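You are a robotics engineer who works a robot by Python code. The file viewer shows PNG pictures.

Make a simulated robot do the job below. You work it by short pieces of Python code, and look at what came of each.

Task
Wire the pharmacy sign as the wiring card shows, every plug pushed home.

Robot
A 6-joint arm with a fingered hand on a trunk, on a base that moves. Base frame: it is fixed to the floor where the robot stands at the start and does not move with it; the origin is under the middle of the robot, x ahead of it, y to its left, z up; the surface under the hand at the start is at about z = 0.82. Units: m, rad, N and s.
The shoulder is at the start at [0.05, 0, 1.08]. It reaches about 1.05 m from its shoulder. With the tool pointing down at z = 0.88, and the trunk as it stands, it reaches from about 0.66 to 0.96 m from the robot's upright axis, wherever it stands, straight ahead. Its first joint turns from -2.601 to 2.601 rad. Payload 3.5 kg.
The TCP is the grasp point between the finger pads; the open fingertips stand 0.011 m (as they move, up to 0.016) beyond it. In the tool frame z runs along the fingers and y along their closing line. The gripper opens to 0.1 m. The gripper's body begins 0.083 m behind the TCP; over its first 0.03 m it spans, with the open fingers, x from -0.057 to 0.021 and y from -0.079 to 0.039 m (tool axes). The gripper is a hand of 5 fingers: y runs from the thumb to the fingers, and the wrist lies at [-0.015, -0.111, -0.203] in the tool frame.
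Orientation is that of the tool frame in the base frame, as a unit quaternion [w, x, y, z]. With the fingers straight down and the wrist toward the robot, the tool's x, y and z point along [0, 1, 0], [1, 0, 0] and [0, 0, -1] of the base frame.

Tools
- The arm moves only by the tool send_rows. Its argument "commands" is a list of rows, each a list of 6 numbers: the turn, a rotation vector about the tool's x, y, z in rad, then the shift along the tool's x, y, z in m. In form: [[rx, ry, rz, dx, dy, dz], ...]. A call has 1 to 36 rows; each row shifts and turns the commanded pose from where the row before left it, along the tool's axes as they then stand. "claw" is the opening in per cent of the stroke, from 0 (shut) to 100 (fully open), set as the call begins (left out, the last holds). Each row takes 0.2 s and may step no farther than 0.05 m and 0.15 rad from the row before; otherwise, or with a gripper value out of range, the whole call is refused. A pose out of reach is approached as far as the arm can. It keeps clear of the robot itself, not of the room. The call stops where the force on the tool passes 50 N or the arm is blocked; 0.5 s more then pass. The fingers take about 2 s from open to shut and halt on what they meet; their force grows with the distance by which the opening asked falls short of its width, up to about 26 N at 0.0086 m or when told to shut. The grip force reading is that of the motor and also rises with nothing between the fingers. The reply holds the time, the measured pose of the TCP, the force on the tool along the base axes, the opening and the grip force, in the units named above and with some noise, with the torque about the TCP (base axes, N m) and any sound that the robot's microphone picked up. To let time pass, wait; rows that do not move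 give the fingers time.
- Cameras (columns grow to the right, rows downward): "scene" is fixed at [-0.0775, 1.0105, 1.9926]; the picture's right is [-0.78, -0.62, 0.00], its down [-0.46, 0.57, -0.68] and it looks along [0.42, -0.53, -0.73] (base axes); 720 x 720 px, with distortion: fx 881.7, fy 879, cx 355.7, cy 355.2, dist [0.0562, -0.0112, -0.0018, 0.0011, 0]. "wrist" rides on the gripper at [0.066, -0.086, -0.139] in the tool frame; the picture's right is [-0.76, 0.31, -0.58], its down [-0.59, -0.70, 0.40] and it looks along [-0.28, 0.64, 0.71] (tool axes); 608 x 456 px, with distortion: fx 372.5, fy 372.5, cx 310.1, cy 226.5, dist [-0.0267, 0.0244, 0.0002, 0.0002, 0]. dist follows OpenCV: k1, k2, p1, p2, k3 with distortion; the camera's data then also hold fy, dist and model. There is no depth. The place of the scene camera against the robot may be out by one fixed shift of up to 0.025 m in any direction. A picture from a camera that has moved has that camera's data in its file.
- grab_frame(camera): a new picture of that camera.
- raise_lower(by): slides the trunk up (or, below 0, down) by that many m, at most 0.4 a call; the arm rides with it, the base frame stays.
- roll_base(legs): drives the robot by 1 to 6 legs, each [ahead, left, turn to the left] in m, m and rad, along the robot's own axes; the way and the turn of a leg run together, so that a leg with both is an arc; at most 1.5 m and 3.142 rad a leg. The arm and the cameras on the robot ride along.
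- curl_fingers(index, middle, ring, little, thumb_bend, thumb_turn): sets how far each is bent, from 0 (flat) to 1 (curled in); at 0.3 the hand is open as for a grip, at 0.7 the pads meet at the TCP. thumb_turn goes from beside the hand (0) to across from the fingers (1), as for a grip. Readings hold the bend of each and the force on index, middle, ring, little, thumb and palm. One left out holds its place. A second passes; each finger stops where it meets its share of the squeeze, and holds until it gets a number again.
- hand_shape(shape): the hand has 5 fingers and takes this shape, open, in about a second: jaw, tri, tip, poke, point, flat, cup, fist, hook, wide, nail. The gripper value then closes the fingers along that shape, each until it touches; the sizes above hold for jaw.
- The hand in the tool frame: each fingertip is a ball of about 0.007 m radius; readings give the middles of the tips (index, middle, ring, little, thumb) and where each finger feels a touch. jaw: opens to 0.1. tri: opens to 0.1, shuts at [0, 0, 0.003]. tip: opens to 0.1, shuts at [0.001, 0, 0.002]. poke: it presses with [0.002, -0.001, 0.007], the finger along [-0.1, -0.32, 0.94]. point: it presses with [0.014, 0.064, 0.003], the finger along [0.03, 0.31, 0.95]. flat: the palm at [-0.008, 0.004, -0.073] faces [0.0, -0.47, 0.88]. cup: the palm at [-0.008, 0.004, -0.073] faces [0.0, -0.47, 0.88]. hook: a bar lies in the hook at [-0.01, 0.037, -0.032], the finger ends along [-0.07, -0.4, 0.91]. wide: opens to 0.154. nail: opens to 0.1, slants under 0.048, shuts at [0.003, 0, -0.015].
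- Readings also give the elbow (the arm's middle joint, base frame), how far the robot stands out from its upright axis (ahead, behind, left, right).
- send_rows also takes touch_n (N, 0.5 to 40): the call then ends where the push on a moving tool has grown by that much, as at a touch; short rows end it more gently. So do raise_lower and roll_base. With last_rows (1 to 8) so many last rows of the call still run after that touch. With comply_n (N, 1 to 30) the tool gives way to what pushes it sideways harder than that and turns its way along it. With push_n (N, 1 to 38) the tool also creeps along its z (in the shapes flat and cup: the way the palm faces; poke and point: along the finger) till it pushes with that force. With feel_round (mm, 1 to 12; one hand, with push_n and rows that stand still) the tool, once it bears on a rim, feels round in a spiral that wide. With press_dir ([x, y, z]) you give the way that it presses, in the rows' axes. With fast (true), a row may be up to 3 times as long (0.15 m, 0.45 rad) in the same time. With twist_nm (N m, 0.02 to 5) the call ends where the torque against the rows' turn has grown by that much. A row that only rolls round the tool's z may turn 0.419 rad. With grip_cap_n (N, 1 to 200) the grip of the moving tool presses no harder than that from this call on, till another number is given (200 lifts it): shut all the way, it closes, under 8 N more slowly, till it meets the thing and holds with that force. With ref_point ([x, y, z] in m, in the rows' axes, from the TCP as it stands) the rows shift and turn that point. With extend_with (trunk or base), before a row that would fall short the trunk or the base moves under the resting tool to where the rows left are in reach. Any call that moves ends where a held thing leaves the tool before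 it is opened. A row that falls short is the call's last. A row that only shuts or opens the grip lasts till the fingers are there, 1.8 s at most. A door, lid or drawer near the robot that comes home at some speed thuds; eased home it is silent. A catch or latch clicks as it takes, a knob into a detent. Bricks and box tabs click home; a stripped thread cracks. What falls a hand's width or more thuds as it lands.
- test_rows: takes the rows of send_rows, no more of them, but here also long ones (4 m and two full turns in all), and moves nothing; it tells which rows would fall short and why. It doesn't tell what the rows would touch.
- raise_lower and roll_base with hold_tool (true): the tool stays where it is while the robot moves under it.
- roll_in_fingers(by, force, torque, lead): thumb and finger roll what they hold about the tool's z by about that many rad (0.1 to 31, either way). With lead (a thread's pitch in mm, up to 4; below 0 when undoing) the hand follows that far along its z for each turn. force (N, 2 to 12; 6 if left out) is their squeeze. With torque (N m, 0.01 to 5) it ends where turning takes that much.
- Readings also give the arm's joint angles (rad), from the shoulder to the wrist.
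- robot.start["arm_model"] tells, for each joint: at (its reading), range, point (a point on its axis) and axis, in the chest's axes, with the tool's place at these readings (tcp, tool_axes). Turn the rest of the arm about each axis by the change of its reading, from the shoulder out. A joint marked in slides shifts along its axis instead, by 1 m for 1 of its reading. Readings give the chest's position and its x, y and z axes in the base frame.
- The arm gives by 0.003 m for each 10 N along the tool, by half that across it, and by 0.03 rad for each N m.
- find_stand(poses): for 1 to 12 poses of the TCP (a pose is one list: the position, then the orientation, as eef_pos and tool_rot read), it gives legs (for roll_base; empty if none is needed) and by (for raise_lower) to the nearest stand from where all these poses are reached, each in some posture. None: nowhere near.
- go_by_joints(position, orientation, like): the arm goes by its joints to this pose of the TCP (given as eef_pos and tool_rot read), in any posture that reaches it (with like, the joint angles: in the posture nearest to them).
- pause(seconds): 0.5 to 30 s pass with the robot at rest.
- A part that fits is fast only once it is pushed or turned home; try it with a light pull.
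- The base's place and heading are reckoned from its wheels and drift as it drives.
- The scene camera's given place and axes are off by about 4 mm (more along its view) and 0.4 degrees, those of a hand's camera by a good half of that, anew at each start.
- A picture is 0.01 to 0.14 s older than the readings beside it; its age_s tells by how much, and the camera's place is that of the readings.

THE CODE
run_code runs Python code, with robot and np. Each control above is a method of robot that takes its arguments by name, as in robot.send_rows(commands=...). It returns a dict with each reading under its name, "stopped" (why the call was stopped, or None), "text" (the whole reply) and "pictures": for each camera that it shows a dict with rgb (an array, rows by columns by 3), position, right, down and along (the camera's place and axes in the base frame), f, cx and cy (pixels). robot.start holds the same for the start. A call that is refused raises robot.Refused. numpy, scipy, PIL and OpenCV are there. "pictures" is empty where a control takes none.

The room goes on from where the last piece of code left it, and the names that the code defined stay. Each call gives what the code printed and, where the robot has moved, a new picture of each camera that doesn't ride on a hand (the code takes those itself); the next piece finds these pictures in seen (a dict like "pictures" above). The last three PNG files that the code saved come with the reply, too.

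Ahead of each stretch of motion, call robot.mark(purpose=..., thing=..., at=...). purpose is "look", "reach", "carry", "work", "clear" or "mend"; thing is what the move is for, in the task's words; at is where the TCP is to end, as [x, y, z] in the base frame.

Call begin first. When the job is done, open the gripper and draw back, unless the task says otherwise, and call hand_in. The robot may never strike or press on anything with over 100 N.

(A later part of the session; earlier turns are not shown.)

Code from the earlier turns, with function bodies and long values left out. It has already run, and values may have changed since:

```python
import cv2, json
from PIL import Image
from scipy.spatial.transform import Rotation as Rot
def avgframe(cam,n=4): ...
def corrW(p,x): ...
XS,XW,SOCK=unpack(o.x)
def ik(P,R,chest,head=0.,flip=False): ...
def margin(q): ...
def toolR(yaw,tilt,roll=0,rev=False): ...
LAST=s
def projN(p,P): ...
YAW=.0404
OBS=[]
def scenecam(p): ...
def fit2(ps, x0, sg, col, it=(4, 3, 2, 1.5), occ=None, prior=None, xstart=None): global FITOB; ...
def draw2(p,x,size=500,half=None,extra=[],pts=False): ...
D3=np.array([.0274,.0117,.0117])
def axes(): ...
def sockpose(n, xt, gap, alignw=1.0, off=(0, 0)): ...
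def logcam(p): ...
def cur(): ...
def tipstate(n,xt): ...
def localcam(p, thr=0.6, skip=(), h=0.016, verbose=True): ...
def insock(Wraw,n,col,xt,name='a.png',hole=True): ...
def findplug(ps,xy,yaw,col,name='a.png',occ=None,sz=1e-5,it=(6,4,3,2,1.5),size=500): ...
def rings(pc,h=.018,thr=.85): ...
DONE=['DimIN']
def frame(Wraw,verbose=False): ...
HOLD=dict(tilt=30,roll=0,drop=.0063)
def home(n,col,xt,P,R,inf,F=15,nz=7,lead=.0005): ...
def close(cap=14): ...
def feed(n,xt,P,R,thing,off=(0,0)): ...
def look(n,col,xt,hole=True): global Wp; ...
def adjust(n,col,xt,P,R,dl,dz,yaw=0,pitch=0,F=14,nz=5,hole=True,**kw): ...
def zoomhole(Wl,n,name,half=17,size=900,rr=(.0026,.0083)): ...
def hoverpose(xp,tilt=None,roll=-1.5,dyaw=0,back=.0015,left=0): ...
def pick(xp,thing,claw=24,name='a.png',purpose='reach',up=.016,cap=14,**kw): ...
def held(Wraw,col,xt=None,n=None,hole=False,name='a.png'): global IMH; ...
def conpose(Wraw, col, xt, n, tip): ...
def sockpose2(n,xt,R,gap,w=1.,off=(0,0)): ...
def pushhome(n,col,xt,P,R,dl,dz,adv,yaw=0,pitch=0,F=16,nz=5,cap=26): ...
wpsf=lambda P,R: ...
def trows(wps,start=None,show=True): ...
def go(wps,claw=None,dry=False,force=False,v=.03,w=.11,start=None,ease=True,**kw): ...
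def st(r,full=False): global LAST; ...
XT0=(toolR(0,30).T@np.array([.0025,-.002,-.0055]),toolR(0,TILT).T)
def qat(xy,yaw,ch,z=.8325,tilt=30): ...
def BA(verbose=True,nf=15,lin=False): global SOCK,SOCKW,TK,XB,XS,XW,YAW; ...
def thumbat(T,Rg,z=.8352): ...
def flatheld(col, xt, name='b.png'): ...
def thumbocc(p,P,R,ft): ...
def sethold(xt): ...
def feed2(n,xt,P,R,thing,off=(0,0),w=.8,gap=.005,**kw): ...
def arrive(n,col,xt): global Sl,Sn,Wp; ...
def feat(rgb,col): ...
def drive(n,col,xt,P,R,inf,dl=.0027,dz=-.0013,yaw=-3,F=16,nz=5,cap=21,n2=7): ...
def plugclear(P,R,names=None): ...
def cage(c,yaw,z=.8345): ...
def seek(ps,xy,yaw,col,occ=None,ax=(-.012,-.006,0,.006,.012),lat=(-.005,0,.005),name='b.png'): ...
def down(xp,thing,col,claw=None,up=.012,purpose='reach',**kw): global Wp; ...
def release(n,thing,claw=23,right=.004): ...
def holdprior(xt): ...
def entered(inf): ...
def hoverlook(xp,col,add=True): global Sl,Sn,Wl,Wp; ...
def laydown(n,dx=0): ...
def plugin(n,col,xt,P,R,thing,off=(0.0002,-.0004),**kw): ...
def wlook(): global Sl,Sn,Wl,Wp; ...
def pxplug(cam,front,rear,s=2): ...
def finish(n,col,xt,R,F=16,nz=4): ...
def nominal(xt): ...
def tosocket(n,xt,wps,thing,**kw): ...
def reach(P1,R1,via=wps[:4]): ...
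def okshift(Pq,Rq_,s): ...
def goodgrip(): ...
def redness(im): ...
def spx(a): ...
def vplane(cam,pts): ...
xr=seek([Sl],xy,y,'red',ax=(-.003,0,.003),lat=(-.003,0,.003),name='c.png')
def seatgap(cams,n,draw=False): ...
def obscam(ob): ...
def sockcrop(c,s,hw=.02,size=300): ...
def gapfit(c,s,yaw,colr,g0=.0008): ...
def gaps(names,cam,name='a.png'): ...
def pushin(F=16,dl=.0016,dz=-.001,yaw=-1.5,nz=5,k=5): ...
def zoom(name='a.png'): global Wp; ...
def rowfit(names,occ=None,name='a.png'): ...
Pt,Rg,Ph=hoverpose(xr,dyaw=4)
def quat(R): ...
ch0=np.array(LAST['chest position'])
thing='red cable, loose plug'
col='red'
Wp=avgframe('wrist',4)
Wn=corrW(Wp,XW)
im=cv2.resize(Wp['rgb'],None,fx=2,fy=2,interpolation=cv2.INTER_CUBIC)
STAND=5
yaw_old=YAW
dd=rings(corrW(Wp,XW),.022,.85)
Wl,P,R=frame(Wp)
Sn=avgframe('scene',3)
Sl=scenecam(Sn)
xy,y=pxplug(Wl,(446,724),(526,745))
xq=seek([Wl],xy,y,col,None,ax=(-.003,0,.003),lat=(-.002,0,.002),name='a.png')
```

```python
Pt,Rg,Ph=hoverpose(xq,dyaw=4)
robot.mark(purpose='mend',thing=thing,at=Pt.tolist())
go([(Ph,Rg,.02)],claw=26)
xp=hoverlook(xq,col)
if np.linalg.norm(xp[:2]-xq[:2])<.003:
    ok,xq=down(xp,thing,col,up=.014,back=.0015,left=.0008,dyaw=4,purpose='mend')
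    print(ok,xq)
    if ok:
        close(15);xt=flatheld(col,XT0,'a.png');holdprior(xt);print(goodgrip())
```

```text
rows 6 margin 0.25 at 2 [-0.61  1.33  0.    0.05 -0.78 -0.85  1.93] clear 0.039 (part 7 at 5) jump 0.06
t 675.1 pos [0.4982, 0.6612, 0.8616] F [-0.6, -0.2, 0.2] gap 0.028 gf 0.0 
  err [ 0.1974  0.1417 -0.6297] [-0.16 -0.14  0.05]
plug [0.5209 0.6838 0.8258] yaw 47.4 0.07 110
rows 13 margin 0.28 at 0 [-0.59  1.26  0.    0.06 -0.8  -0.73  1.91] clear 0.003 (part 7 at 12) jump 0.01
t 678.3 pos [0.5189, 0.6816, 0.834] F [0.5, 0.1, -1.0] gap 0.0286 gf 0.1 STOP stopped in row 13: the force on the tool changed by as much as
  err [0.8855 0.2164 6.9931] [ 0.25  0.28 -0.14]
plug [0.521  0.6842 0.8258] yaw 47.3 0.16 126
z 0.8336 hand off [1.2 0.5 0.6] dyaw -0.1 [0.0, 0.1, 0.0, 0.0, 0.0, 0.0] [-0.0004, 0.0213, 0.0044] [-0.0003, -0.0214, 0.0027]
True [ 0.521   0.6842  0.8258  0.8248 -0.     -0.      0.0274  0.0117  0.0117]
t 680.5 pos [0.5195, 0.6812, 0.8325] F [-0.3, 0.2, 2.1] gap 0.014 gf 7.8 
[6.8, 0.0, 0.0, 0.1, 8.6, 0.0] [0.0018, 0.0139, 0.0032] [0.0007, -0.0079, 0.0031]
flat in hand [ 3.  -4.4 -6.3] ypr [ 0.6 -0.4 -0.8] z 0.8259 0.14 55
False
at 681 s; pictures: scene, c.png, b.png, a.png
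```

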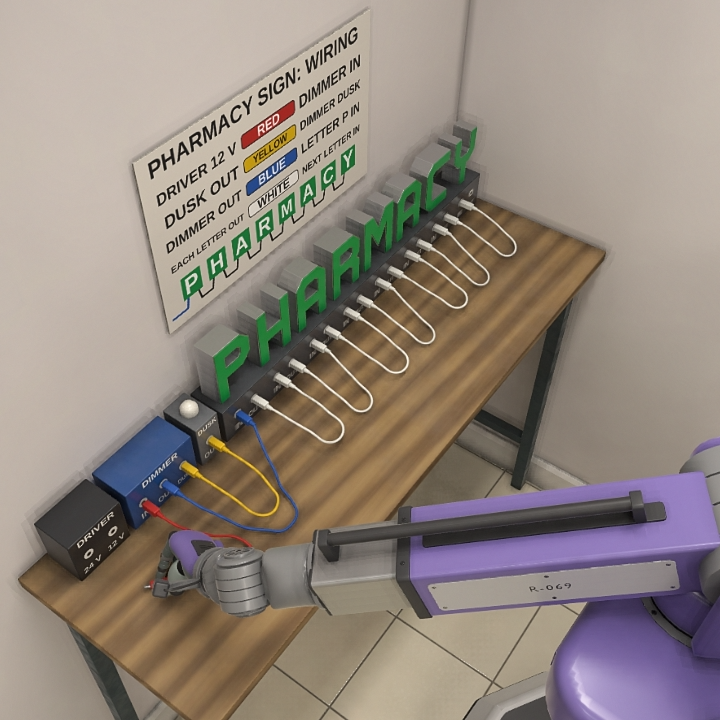

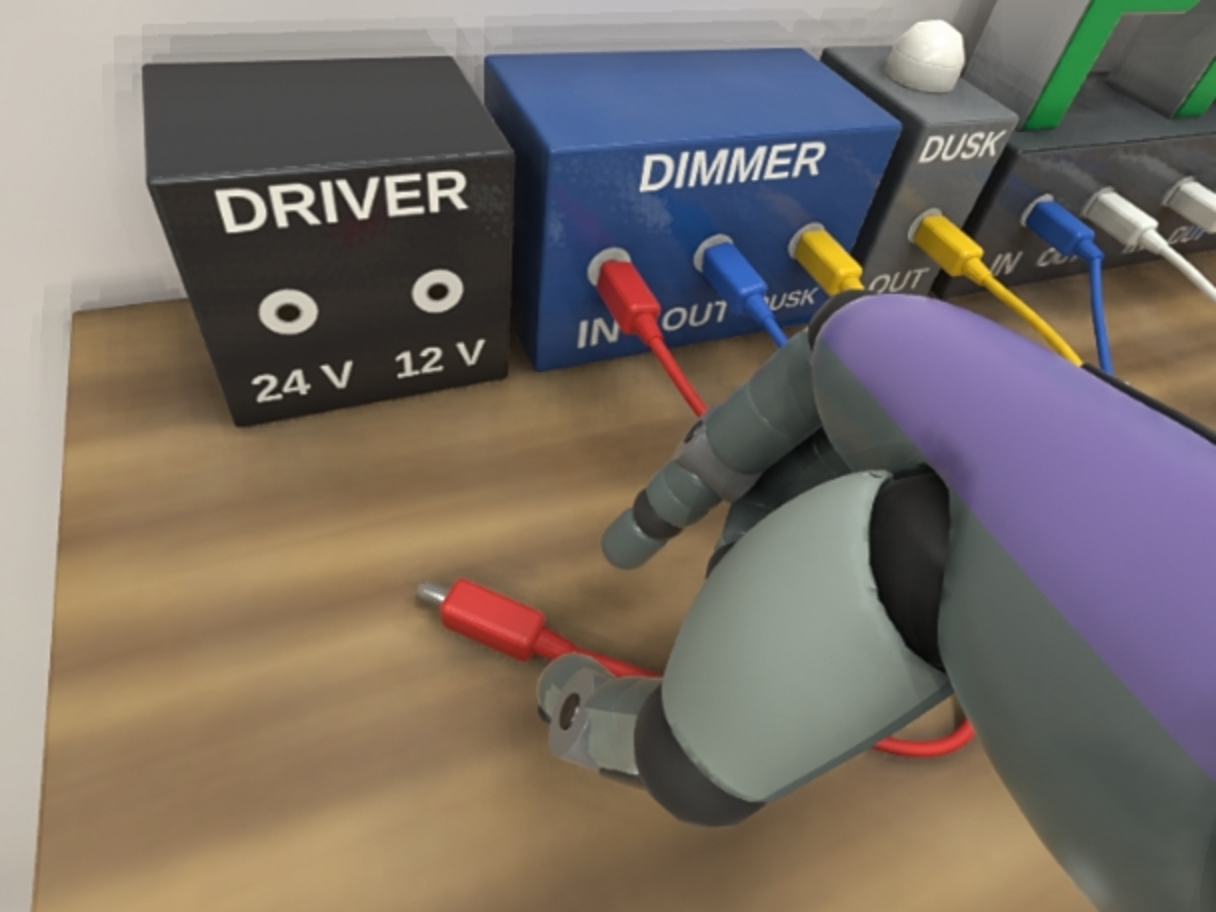

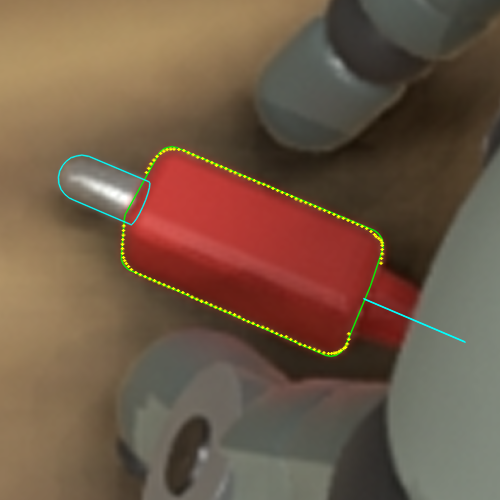

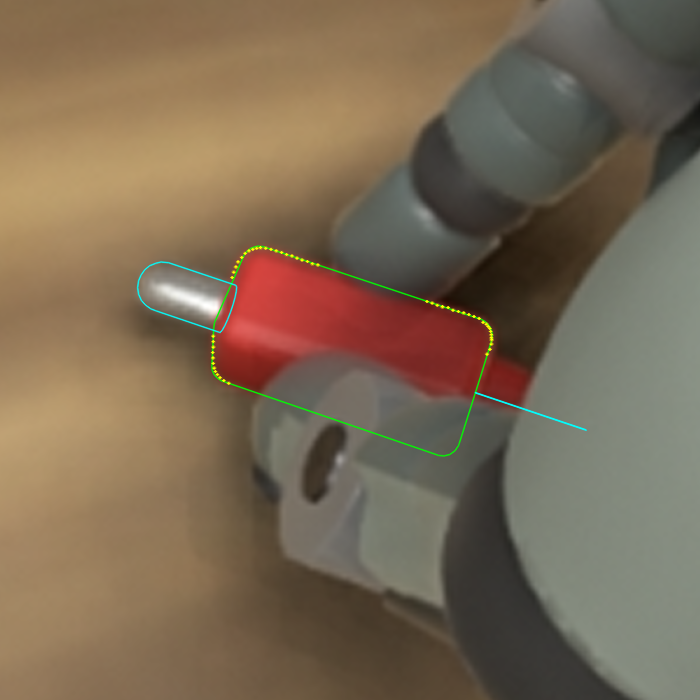

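```python
n='D12';P,R=cur();thing='red cable, plug into DRIVER 12 V'
Pp,Rp=sockpose(n,nominal(xt),.015,0)
robot.mark(purpose='mend',thing=thing,at=Pp.tolist())
go([(P+[.003,.002,.024],toolR(45,30,-1),.012),(Pp+[-.015,-.003,.001],toolR(6,30),.02),(Pp,Rp,.015)],grip_cap_n=21)
xt,P,R,inf=arrive(n,col,xt);print(HOLD,inf)
```

```text
rows 12 margin 0.43 at 0 [-0.6   1.23  0.    0.09 -0.81 -0.72  1.95] clear 0.011 (part 7 at 0) jump 0.09
t 683.4 pos [0.5767, 0.6809, 0.8716] F [0.1, -0.1, -0.1] gap 0.0094 gf 9.8 
  err [ 0.7342  1.2006 -0.1613] [-0.2  -0.12 -0.08]
[9.2, 0.1, 0.0, 0.0, 9.2, 0.0] [0.0006, 0.0145, 0.0024] [0.0007, -0.0079, 0.0031]
in hand [ 2.8 -3.9 -6.2] ypr [-0.5 -0.6 -4.2] mid [ 1.5 -4.4 -2.2] fit 0.1 57
  vs socket: centre [-38.5   2.2  -0.5] tip [-14.8   2.   -0.7] front gap 24.8 yaw,pitch [-0.5 -0.5]
{'tilt': 30, 'roll': 0, 'drop': 0.006, 'yaw': np.float64(-0.007824472852087545), 'sy': 0.035, 'sp': 0.022} {'gap': np.float64(0.024768896528556038), 'yaw': np.float64(-0.008469323546810093), 'pitch': np.float64(-0.008606700271249249), 'tip': array([-0.0148,  0.002 , -0.0007]), 'c': array([-0.0385,  0.0022, -0.0005])}
at 684 s; pictures: scene, a.png, c.png
```

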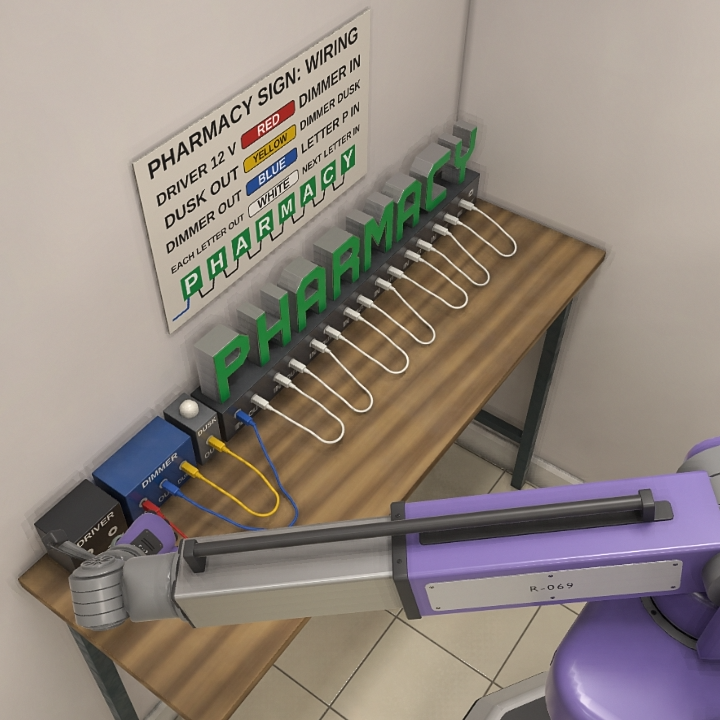

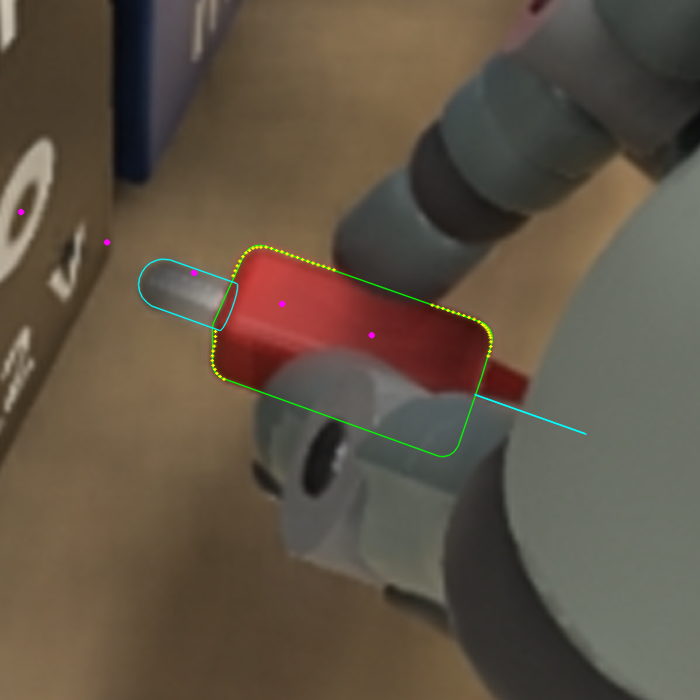

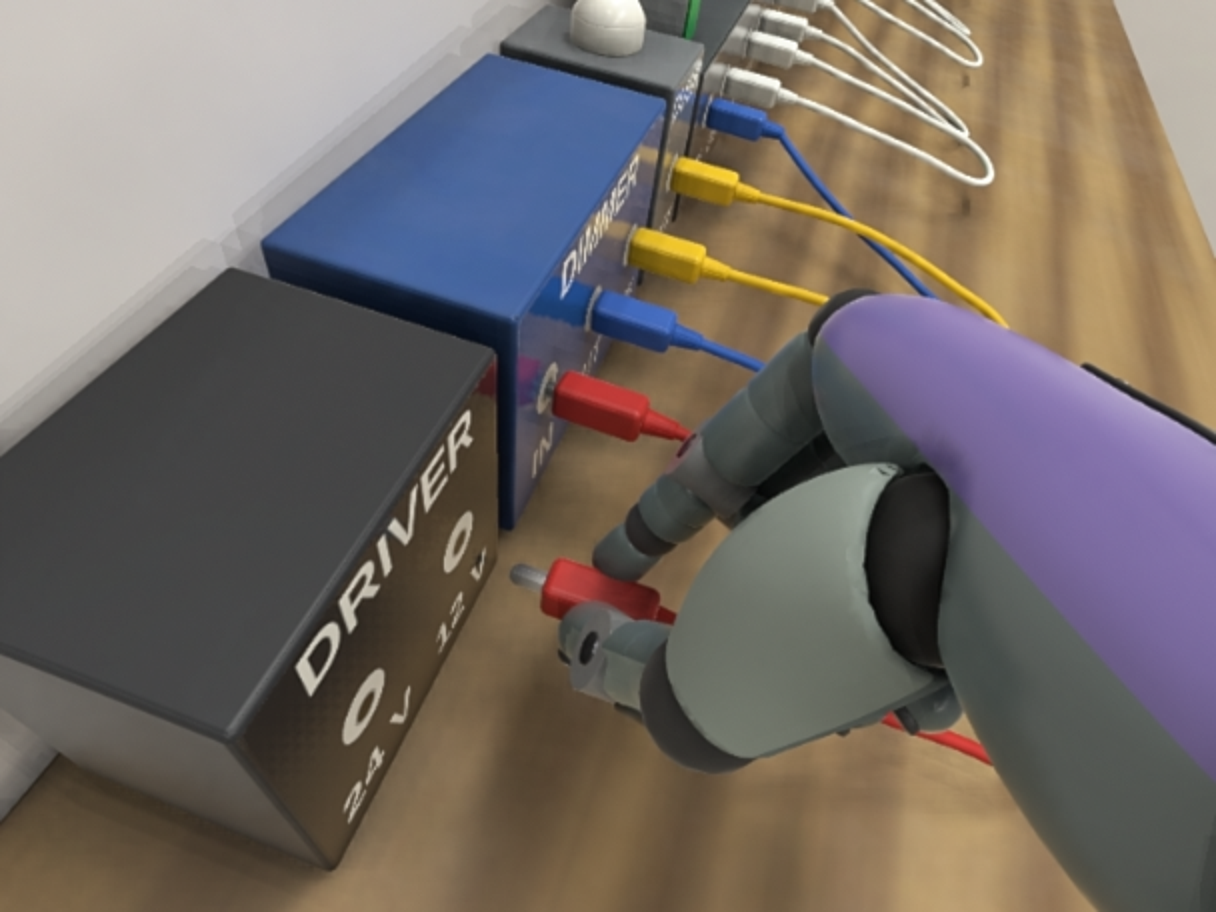

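```python
snap,xt,P,R,inf=plugin(n,col,xt,P,R,thing,off=(-.0001,-.0007),dl=.0023,yaw=-2.5,nz=6);print(snap,inf)
```

```text
rows 10 margin 0.46 at 9 [-0.64  1.36  0.    0.24 -0.83 -1.43  2.5 ] clear 0.031 (part 8 at 9) jump 0.01
t 686.0 pos [0.5951, 0.6798, 0.8705] F [-0.9, -0.3, 0.7] gap 0.0071 gf 13.1 STOP stopped in row 9: the force on the tool changed by as much as 
  err [-4.9014 -0.8823  0.4291] [-0.2  -0.12  0.13]
[12.3, 0.1, 0.1, 0.0, 11.9, 0.0] [0.0006, 0.0145, 0.0024] [0.0015, -0.0076, 0.0027]
in hand [ 3.  -3.9 -6.2] ypr [-2.5 -0.6 -4.6] mid [ 2.6 -4.4 -1.9] fit 0.16 56
  vs socket: centre [-20.9   0.   -1. ] tip [ 2.8 -0.8 -0.9] front gap 7.2 yaw,pitch [-1.9  0.1]
t 689.3 pos [0.6044, 0.6804, 0.8726] F [-15.7, -5.2, 1.9] gap 0.0059 gf 20.5 
    mean force: [-12.49, -4.56, 2.49] | heard: snap
[23.5, 0.0, 0.0, 0.0, 18.8, 0.0] [0.0006, 0.0145, 0.0024] [-0.0008, -0.007, 0.0022]
in hand [ 0.  -4.2 -6. ] ypr [-2.  -4.7 -1.2] mid [ 1.1 -4.2 -1.6] fit 0.08 27
  vs socket: centre [-12.8   1.1   0.9] tip [10.8 -0.7 -0.8] front gap -0.8 yaw,pitch [-4.3 -4.1]
SNAP
True {'gap': np.float64(-0.0008243510836471735), 'yaw': np.float64(-0.07536134723542609), 'pitch': np.float64(-0.07117452165102765), 'tip': array([ 0.0108, -0.0007, -0.0008]), 'c': array([-0.0128,  0.0011,  0.0009])}
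at 689 s; pictures: scene, b.png, a.png
```

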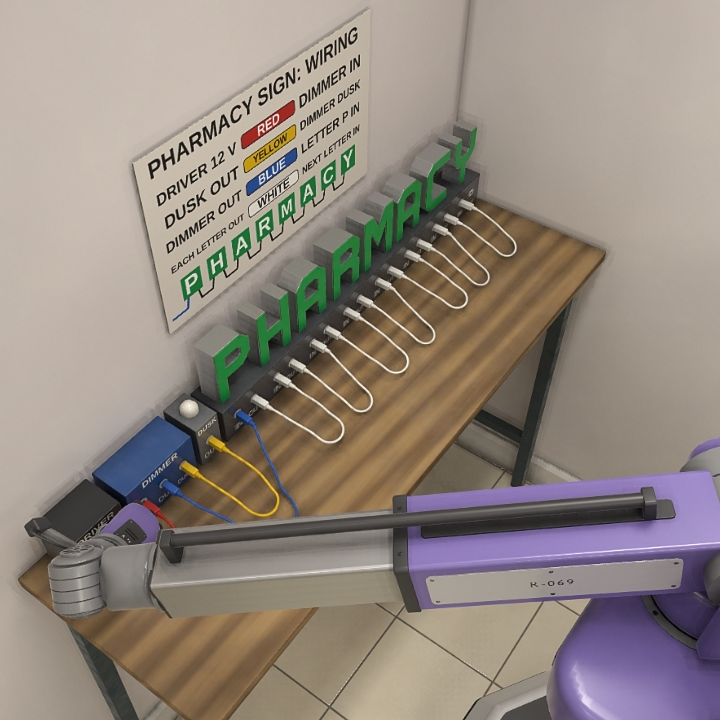

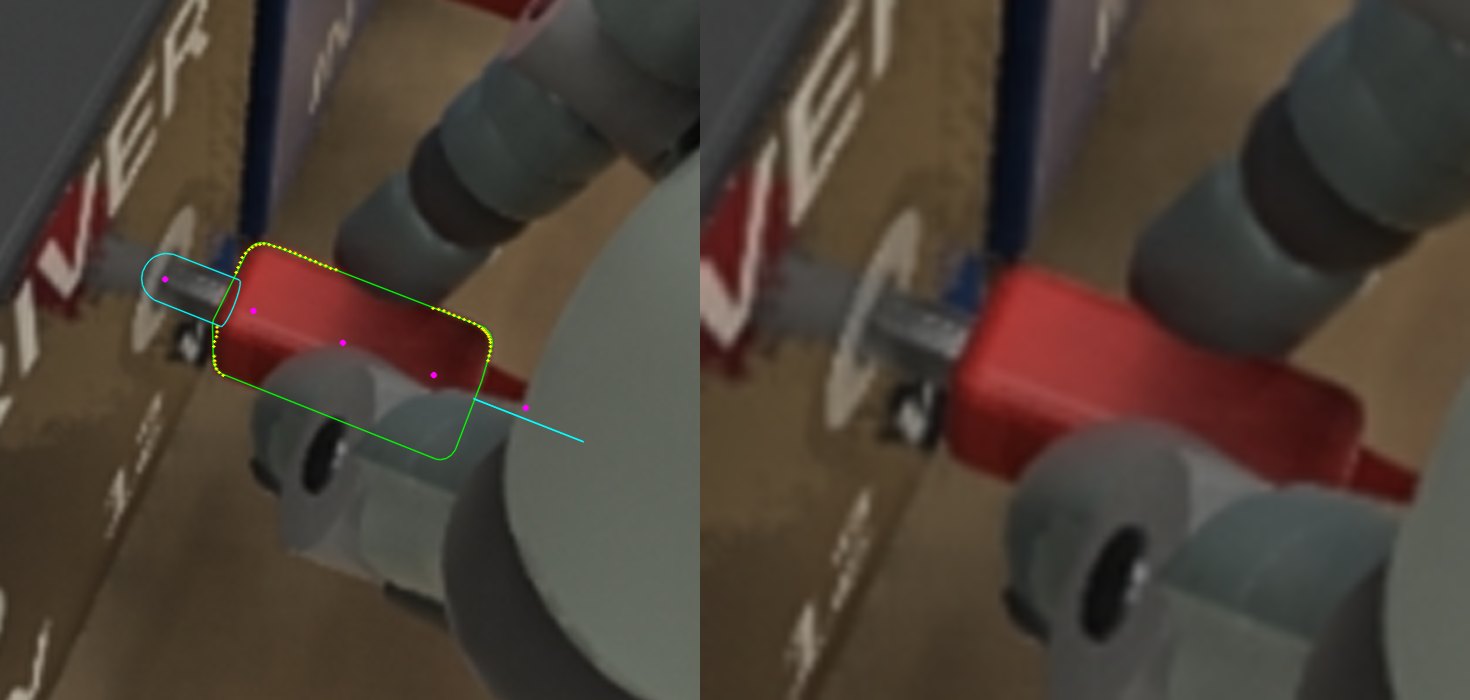

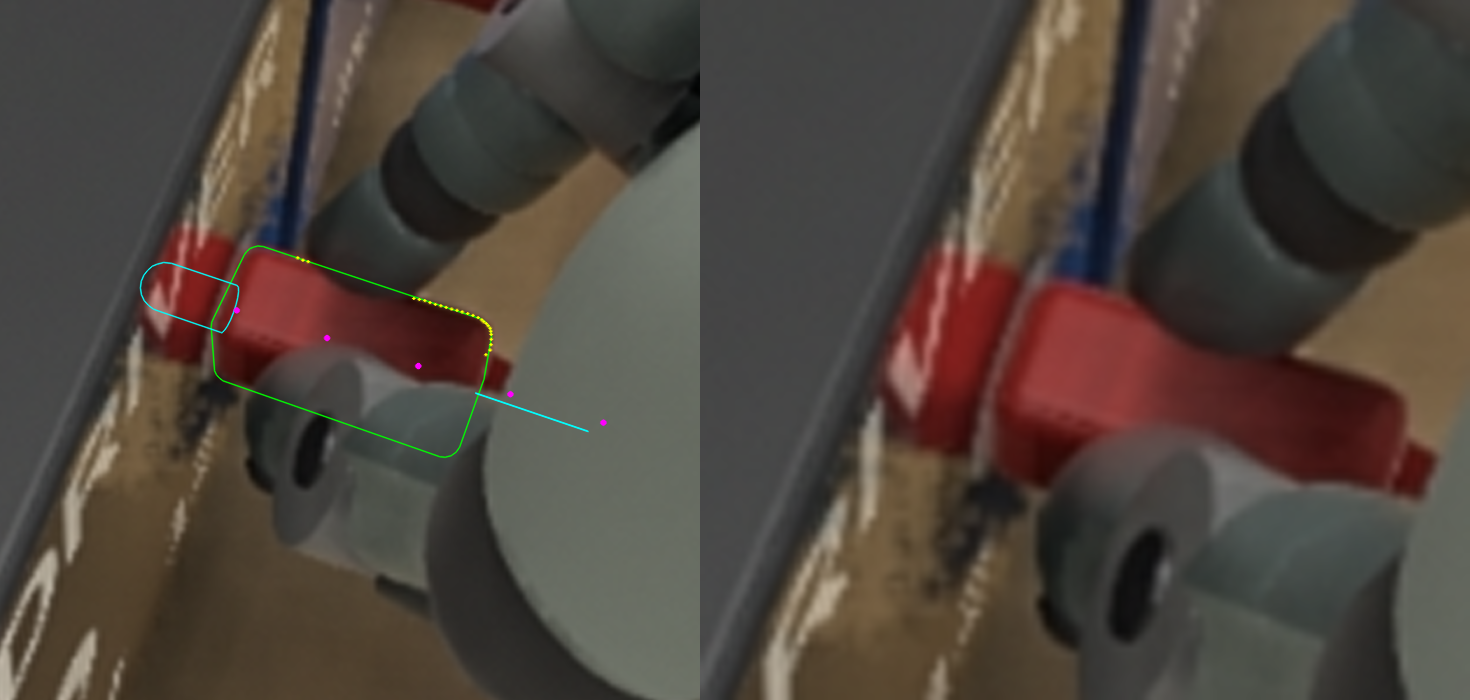

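```python
P,R=release('D12',thing,claw=23,right=.005)
n='DimIN';thing='red cable, plug in DIMMER IN';d,l,Z=axes()
Rg=toolR(np.degrees(YAW)+1,30,0);Pt=SOCK[n]-d*(D3[0]/2+.003+.003)+l*.0008+Z*.0035
robot.mark(purpose='mend',thing=thing,at=Pt.tolist())
go([(P+[-.012,-.002,.034],R,.015),(Pt+[-.008,.006,.036],Rg,.012)],claw=26,v=.025)
Wp=avgframe('wrist',4);Wl,P,R=frame(Wp);Image.fromarray(Wp['rgb']).resize((1216,912),Image.BICUBIC).save('c.png')
gaps(['D12','DimIN','DimOUT','DimDUSK','DuskOUT','Pin'],Wl)
rowfit(('D12','DimIN','DimDUSK','DuskOUT','Pin'),[thumbocc(Wl,P,R,LAST['fingertips'])],'b.png')
```

```text
t 690.5 pos [0.6044, 0.6763, 0.87] F [0.2, 0.3, -0.3] gap 0.0302 gf 0.1 
[-0.0004, 0.0211, 0.0043] [-0.0011, -0.021, 0.0018] [0.0, 0.1, 0.1, 0.0, 0.0, 0.0]
rows 9 margin 0.42 at 0 [-0.63  1.37  0.    0.25 -0.82 -1.46  2.52] clear 0.024 (part 8 at 0) jump 0.02
t 692.9 pos [0.5914, 0.6243, 0.9056] F [0.5, -0.9, -0.3] gap 0.0245 gf 0.0 
  err [-1.6276  0.7082  0.6928] [ 0.23 -0.   -0.16]
D12 gap -0.3 0.17 132 view 12 off [-1.1 -0.4]
DimIN gap 3.1 0.16 83 view 12 off [-0.7 -0.1]
DimOUT gap 0.7 0.12 62 view 11 off [-1.1  0.3]
DimDUSK gap 0.7 0.13 84 view 10 off [-1.2  0.4]
DuskOUT gap 0.6 0.21 81 view 9 off [-1.   0.5]
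Pin gap 0.7 0.15 73 view 8 off [-0.5 -0.1]
D12 gap -0.37 lat -0.66 z -0.72 [ 0.1  1.2 -4.3] 0.17 130
DimIN gap 3.12 lat -0.05 z -0.15 [-2.2 -0.3  1.8] 0.17 76
DimDUSK gap 0.60 lat -1.09 z -0.07 [-1.1 -0.4 -0.5] 0.13 85
DuskOUT gap 0.50 lat -0.89 z 0.08 [-1.5 -0.3 -1.4] 0.21 80
Pin gap 0.66 lat -0.02 z -0.13 [-2.7  0.2 -0.7] 0.15 73
at 693 s; pictures: scene, c.png, a.png, b.png
```

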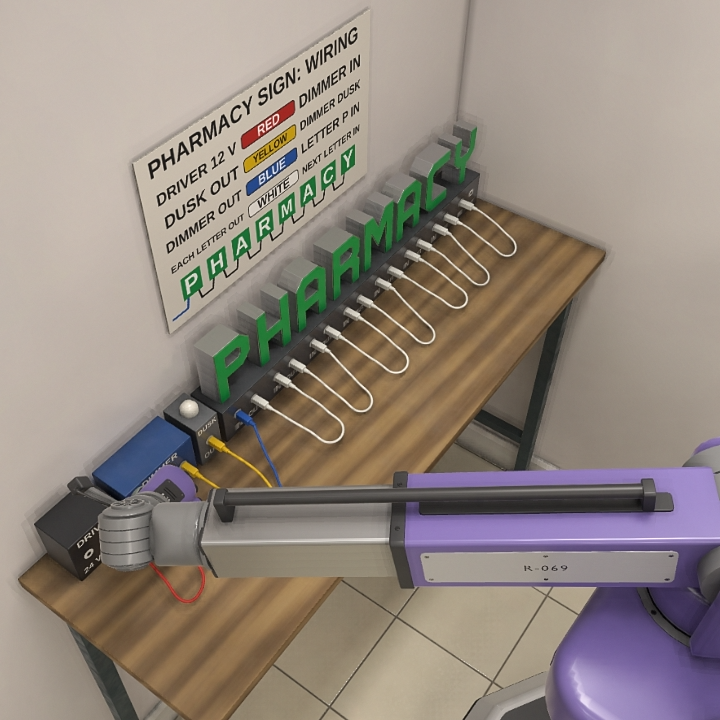

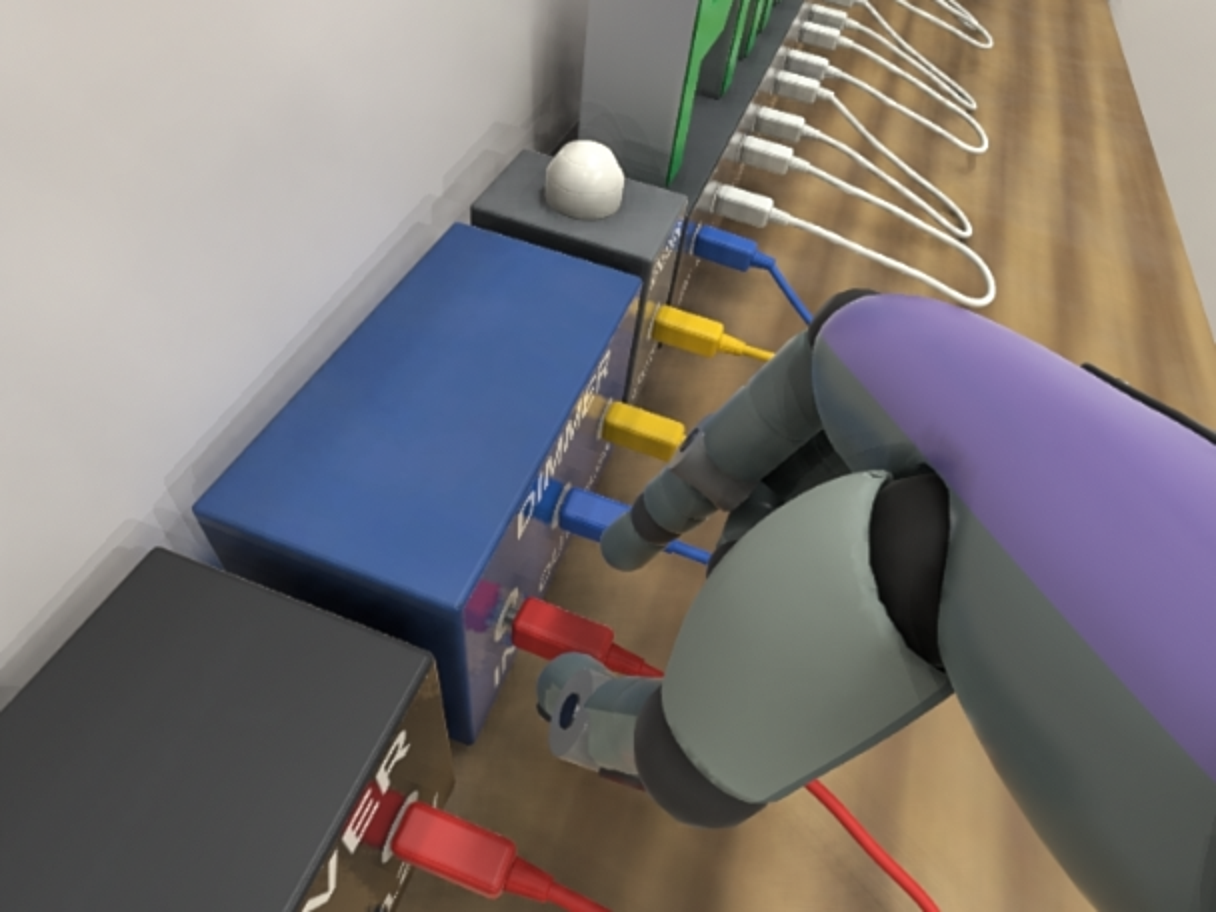

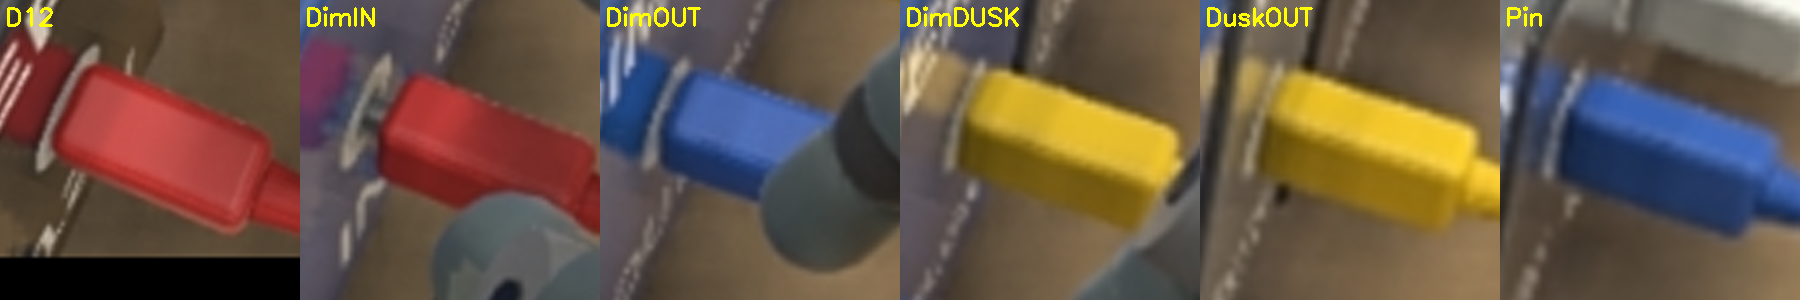

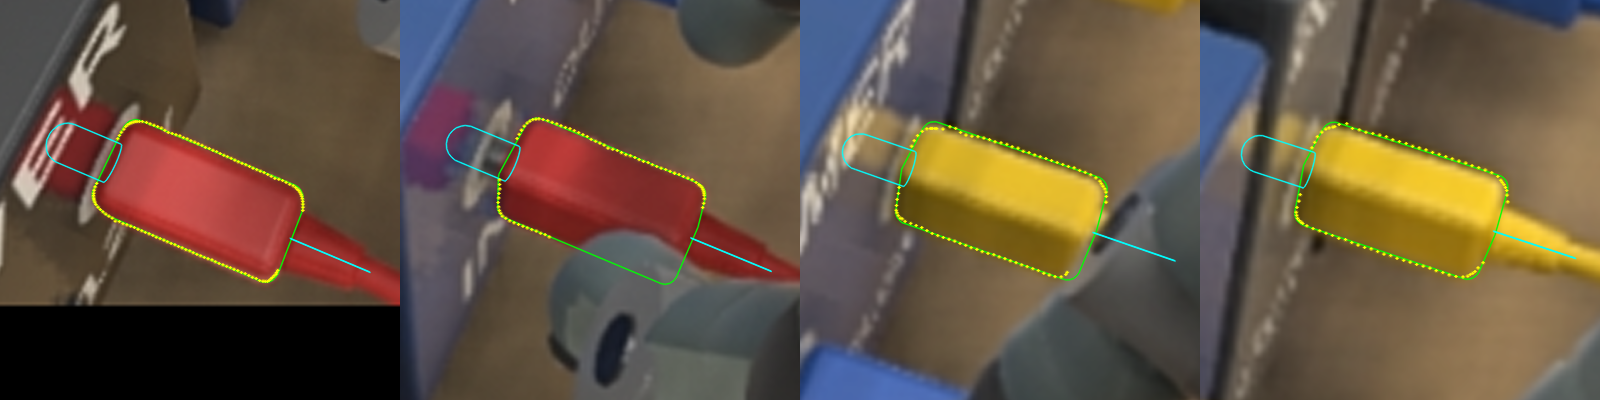

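```python
c=SOCK[n]-d*(D3[0]/2+.0031);Pt=c-d*.003+l*.0012+Z*.004
robot.mark(purpose='mend',thing=thing,at=Pt.tolist())
go([(Pt,Rg,.005)],claw=26,v=.015)
Wp=avgframe('wrist',3);Wl,P,R=frame(Wp)
x,e,nn=fit2([Wl],[*c,YAW,0,0,*D3],[.003,.003,.0008,.04,.01,.03,1e-6,1e-6,1e-6],col,it=(5,3,2,1.5),occ=[thumbocc(Wl,P,R,LAST['fingertips'])])
v=x[:3]-P;v=np.array([v@d,v@l,v[2]])*1000;print('plug from TCP',v,e,nn,LAST['finger forces']);Image.fromarray(draw2(Wl,x,600,pts=True)).save('c.png')
if abs(v[0]-3)<2.5 and abs(v[1])<4 and abs(v[2]+4)<2.2:
    st(robot.send_rows(commands=[[0]*6],claw=0,grip_cap_n=19));print(LAST['finger forces'],LAST['fingertips'][0],LAST['fingertips'][4],LAST['ft_force'])
    if min(LAST['finger forces'][0],LAST['finger forces'][4])>6:
        r=pushin(F=16,dl=.0026,dz=-.0012,yaw=-3,nz=6,k=6);zoom('b.png')
        Wl,P,R=frame(Wp);rowfit(('D12','DimIN','DimDUSK','DuskOUT'),[thumbocc(Wl,P,R,LAST['fingertips'])])
```

```text
rows 10 margin 0.56 at 9 [-0.56  1.35  0.    0.2  -0.83 -1.37  2.45] clear 0.031 (part 8 at 9) jump 0.01
t 695.1 pos [0.6005, 0.6181, 0.8696] F [-0.1, 0.7, 1.0] gap 0.0245 gf 0.1 
  err [ 0.3832 -1.0343 -0.001 ] [ 0.1  -0.08 -0.23]
plug from TCP [ 2.5098 -1.311  -4.5899] 0.15 127 [0.0, 0.0, 0.0, 0.0, 0.1, 0.1]
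t 697.1 pos [0.6004, 0.6181, 0.8695] F [-0.4, -0.2, -0.1] gap 0.0091 gf 18.8 
    mean force: [-0.27, -0.2, -0.07]
[16.7, 0.0, 0.0, 0.1, 16.6, 0.0] [0.0008, 0.011, 0.0025] [0.0003, -0.01, 0.0021] [-0.4, -0.2, -0.1]
t 699.7 pos [0.607, 0.6175, 0.8684] F [-13.0, -4.5, -0.1] gap 0.0061 gf 21.1 
    mean force: [-13.74, -4.39, 0.52]
[21.3, 0.0, 0.1, 0.1, 17.3, 0.1] [0.0008, 0.011, 0.0025] [-0.0013, -0.0092, 0.002]
D12 gap -0.00 lat -0.71 z -0.64 [-0.7 -0.3 -4.9] 0.12 113
DimIN gap -0.00 lat -0.91 z -0.70 [-1.1 -0.9 -2.8] 0.14 52
DimDUSK gap 0.72 lat -1.89 z -0.63 [-1.1 -0.2  2.3] 0.11 96
DuskOUT gap 0.62 lat -1.49 z -0.24 [-1.   0.1 -1.2] 0.16 87
at 700 s; pictures: scene, c.png, b.png, a.png
```

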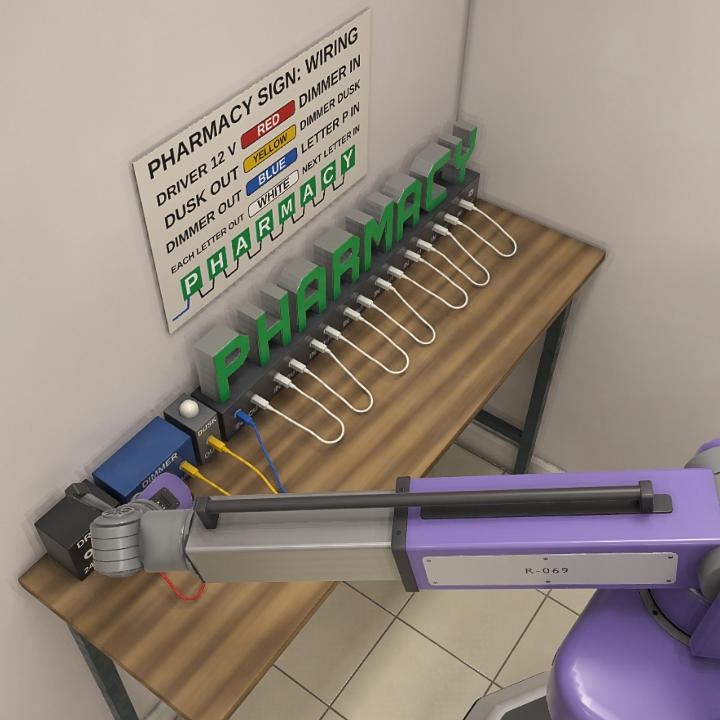

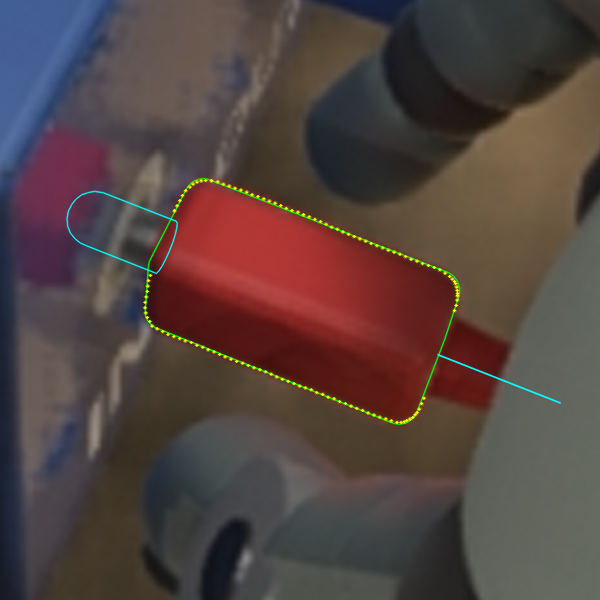

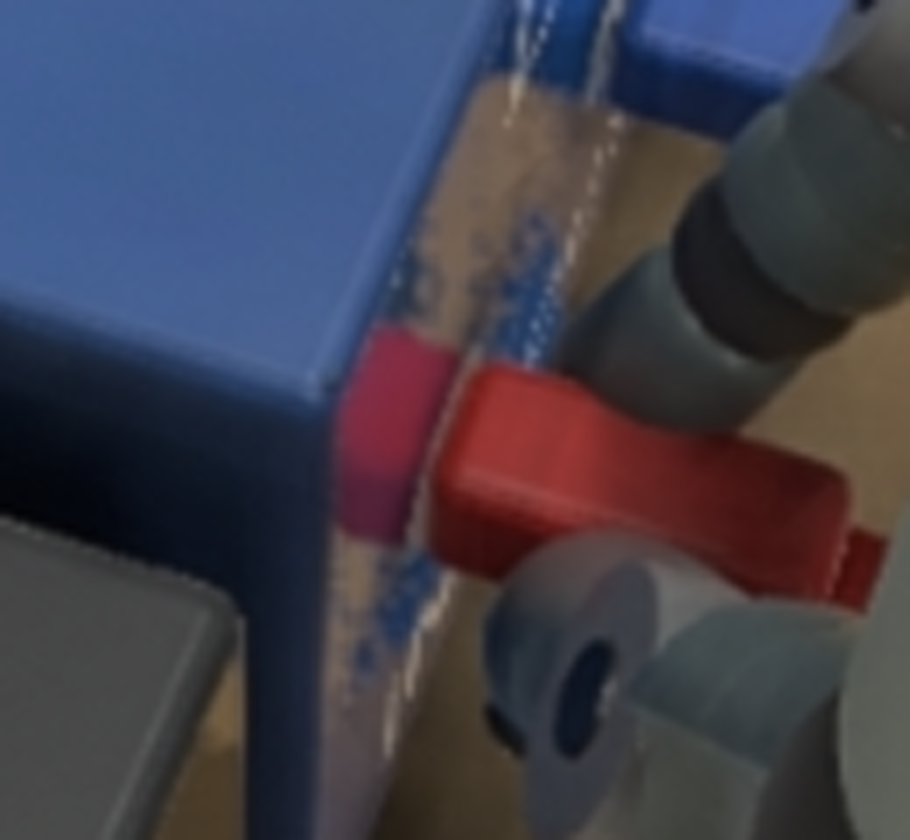

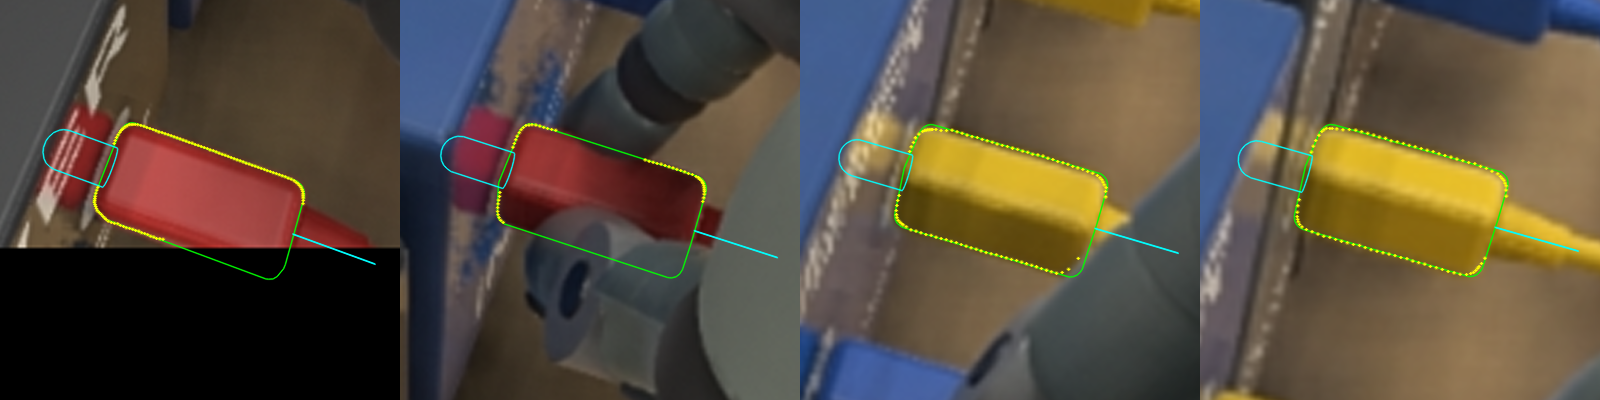

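```python
P,R=release('DimIN',thing,claw=24,right=.005);DONE.pop()
robot.mark(purpose='clear',thing='the wired sign',at=[.44,.60,1.03])
go([(P+[-.01,0,.03],R,.015),(np.array([.588,.625,.925]),toolR(3,30),.01)],claw=26)
Wp=avgframe('wrist',4);Wl,P,R=frame(Wp);Image.fromarray(Wp['rgb']).resize((1216,912),Image.BICUBIC).save('b.png')
gaps(['D12','DimIN','DimOUT','DimDUSK','DuskOUT','Pin'],Wl)
go([(np.array([.53,.62,.985]),toolR(8,30),.03),(np.array([.46,.61,1.04]),toolR(18,30),.02)],claw=100,v=.03)
Wp=avgframe('wrist',4);Image.fromarray(Wp['rgb']).resize((1216,912),Image.BICUBIC).save('c.png')
```

```text
t 700.9 pos [0.6085, 0.6136, 0.8671] F [0.0, -0.8, 0.3] gap 0.0232 gf 0.0 
[0.0003, 0.0188, 0.0039] [0.0005, -0.0211, 0.0031] [0.0, 0.1, 0.1, 0.0, 0.0, 0.0]
rows 8 margin 0.53 at 0 [-0.56  1.35  0.    0.22 -0.82 -1.4   2.47] clear 0.023 (part 8 at 0) jump 0.02
t 702.8 pos [0.5869, 0.6263, 0.9247] F [1.5, 0.9, 0.4] gap 0.0251 gf 0.0 
  err [-1.7558 -0.5481 -0.4403] [-0.28 -0.02 -0.05]
D12 gap 0.7 0.18 123 view 12 off [-2.1 -0.3]
DimIN gap 0.9 0.09 80 view 12 off [-1.9  0.4]
DimOUT gap 1.4 0.11 74 view 12 off [-2.1  0.8]
DimDUSK gap 1.7 0.22 76 view 11 off [-1.9  1.1]
DuskOUT gap 1.5 0.21 78 view 10 off [-1.6  1.2]
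Pin gap 1.4 0.15 70 view 9 off [-1.   0.6]
rows 10 margin 0.16 at 9 [-0.67  1.61  0.    0.03 -0.79 -1.43  2.15] clear 0.067 (part 7 at 0) jump 0.03
t 705.3 pos [0.4607, 0.6109, 1.0393] F [-0.2, -0.7, -0.5] gap 0.1001 gf 0.1 
  err [ 1.6233  1.5525 -0.1216] [ 0.07 -0.06 -0.05]
at 705 s; pictures: scene, b.png, a.png, c.png
```

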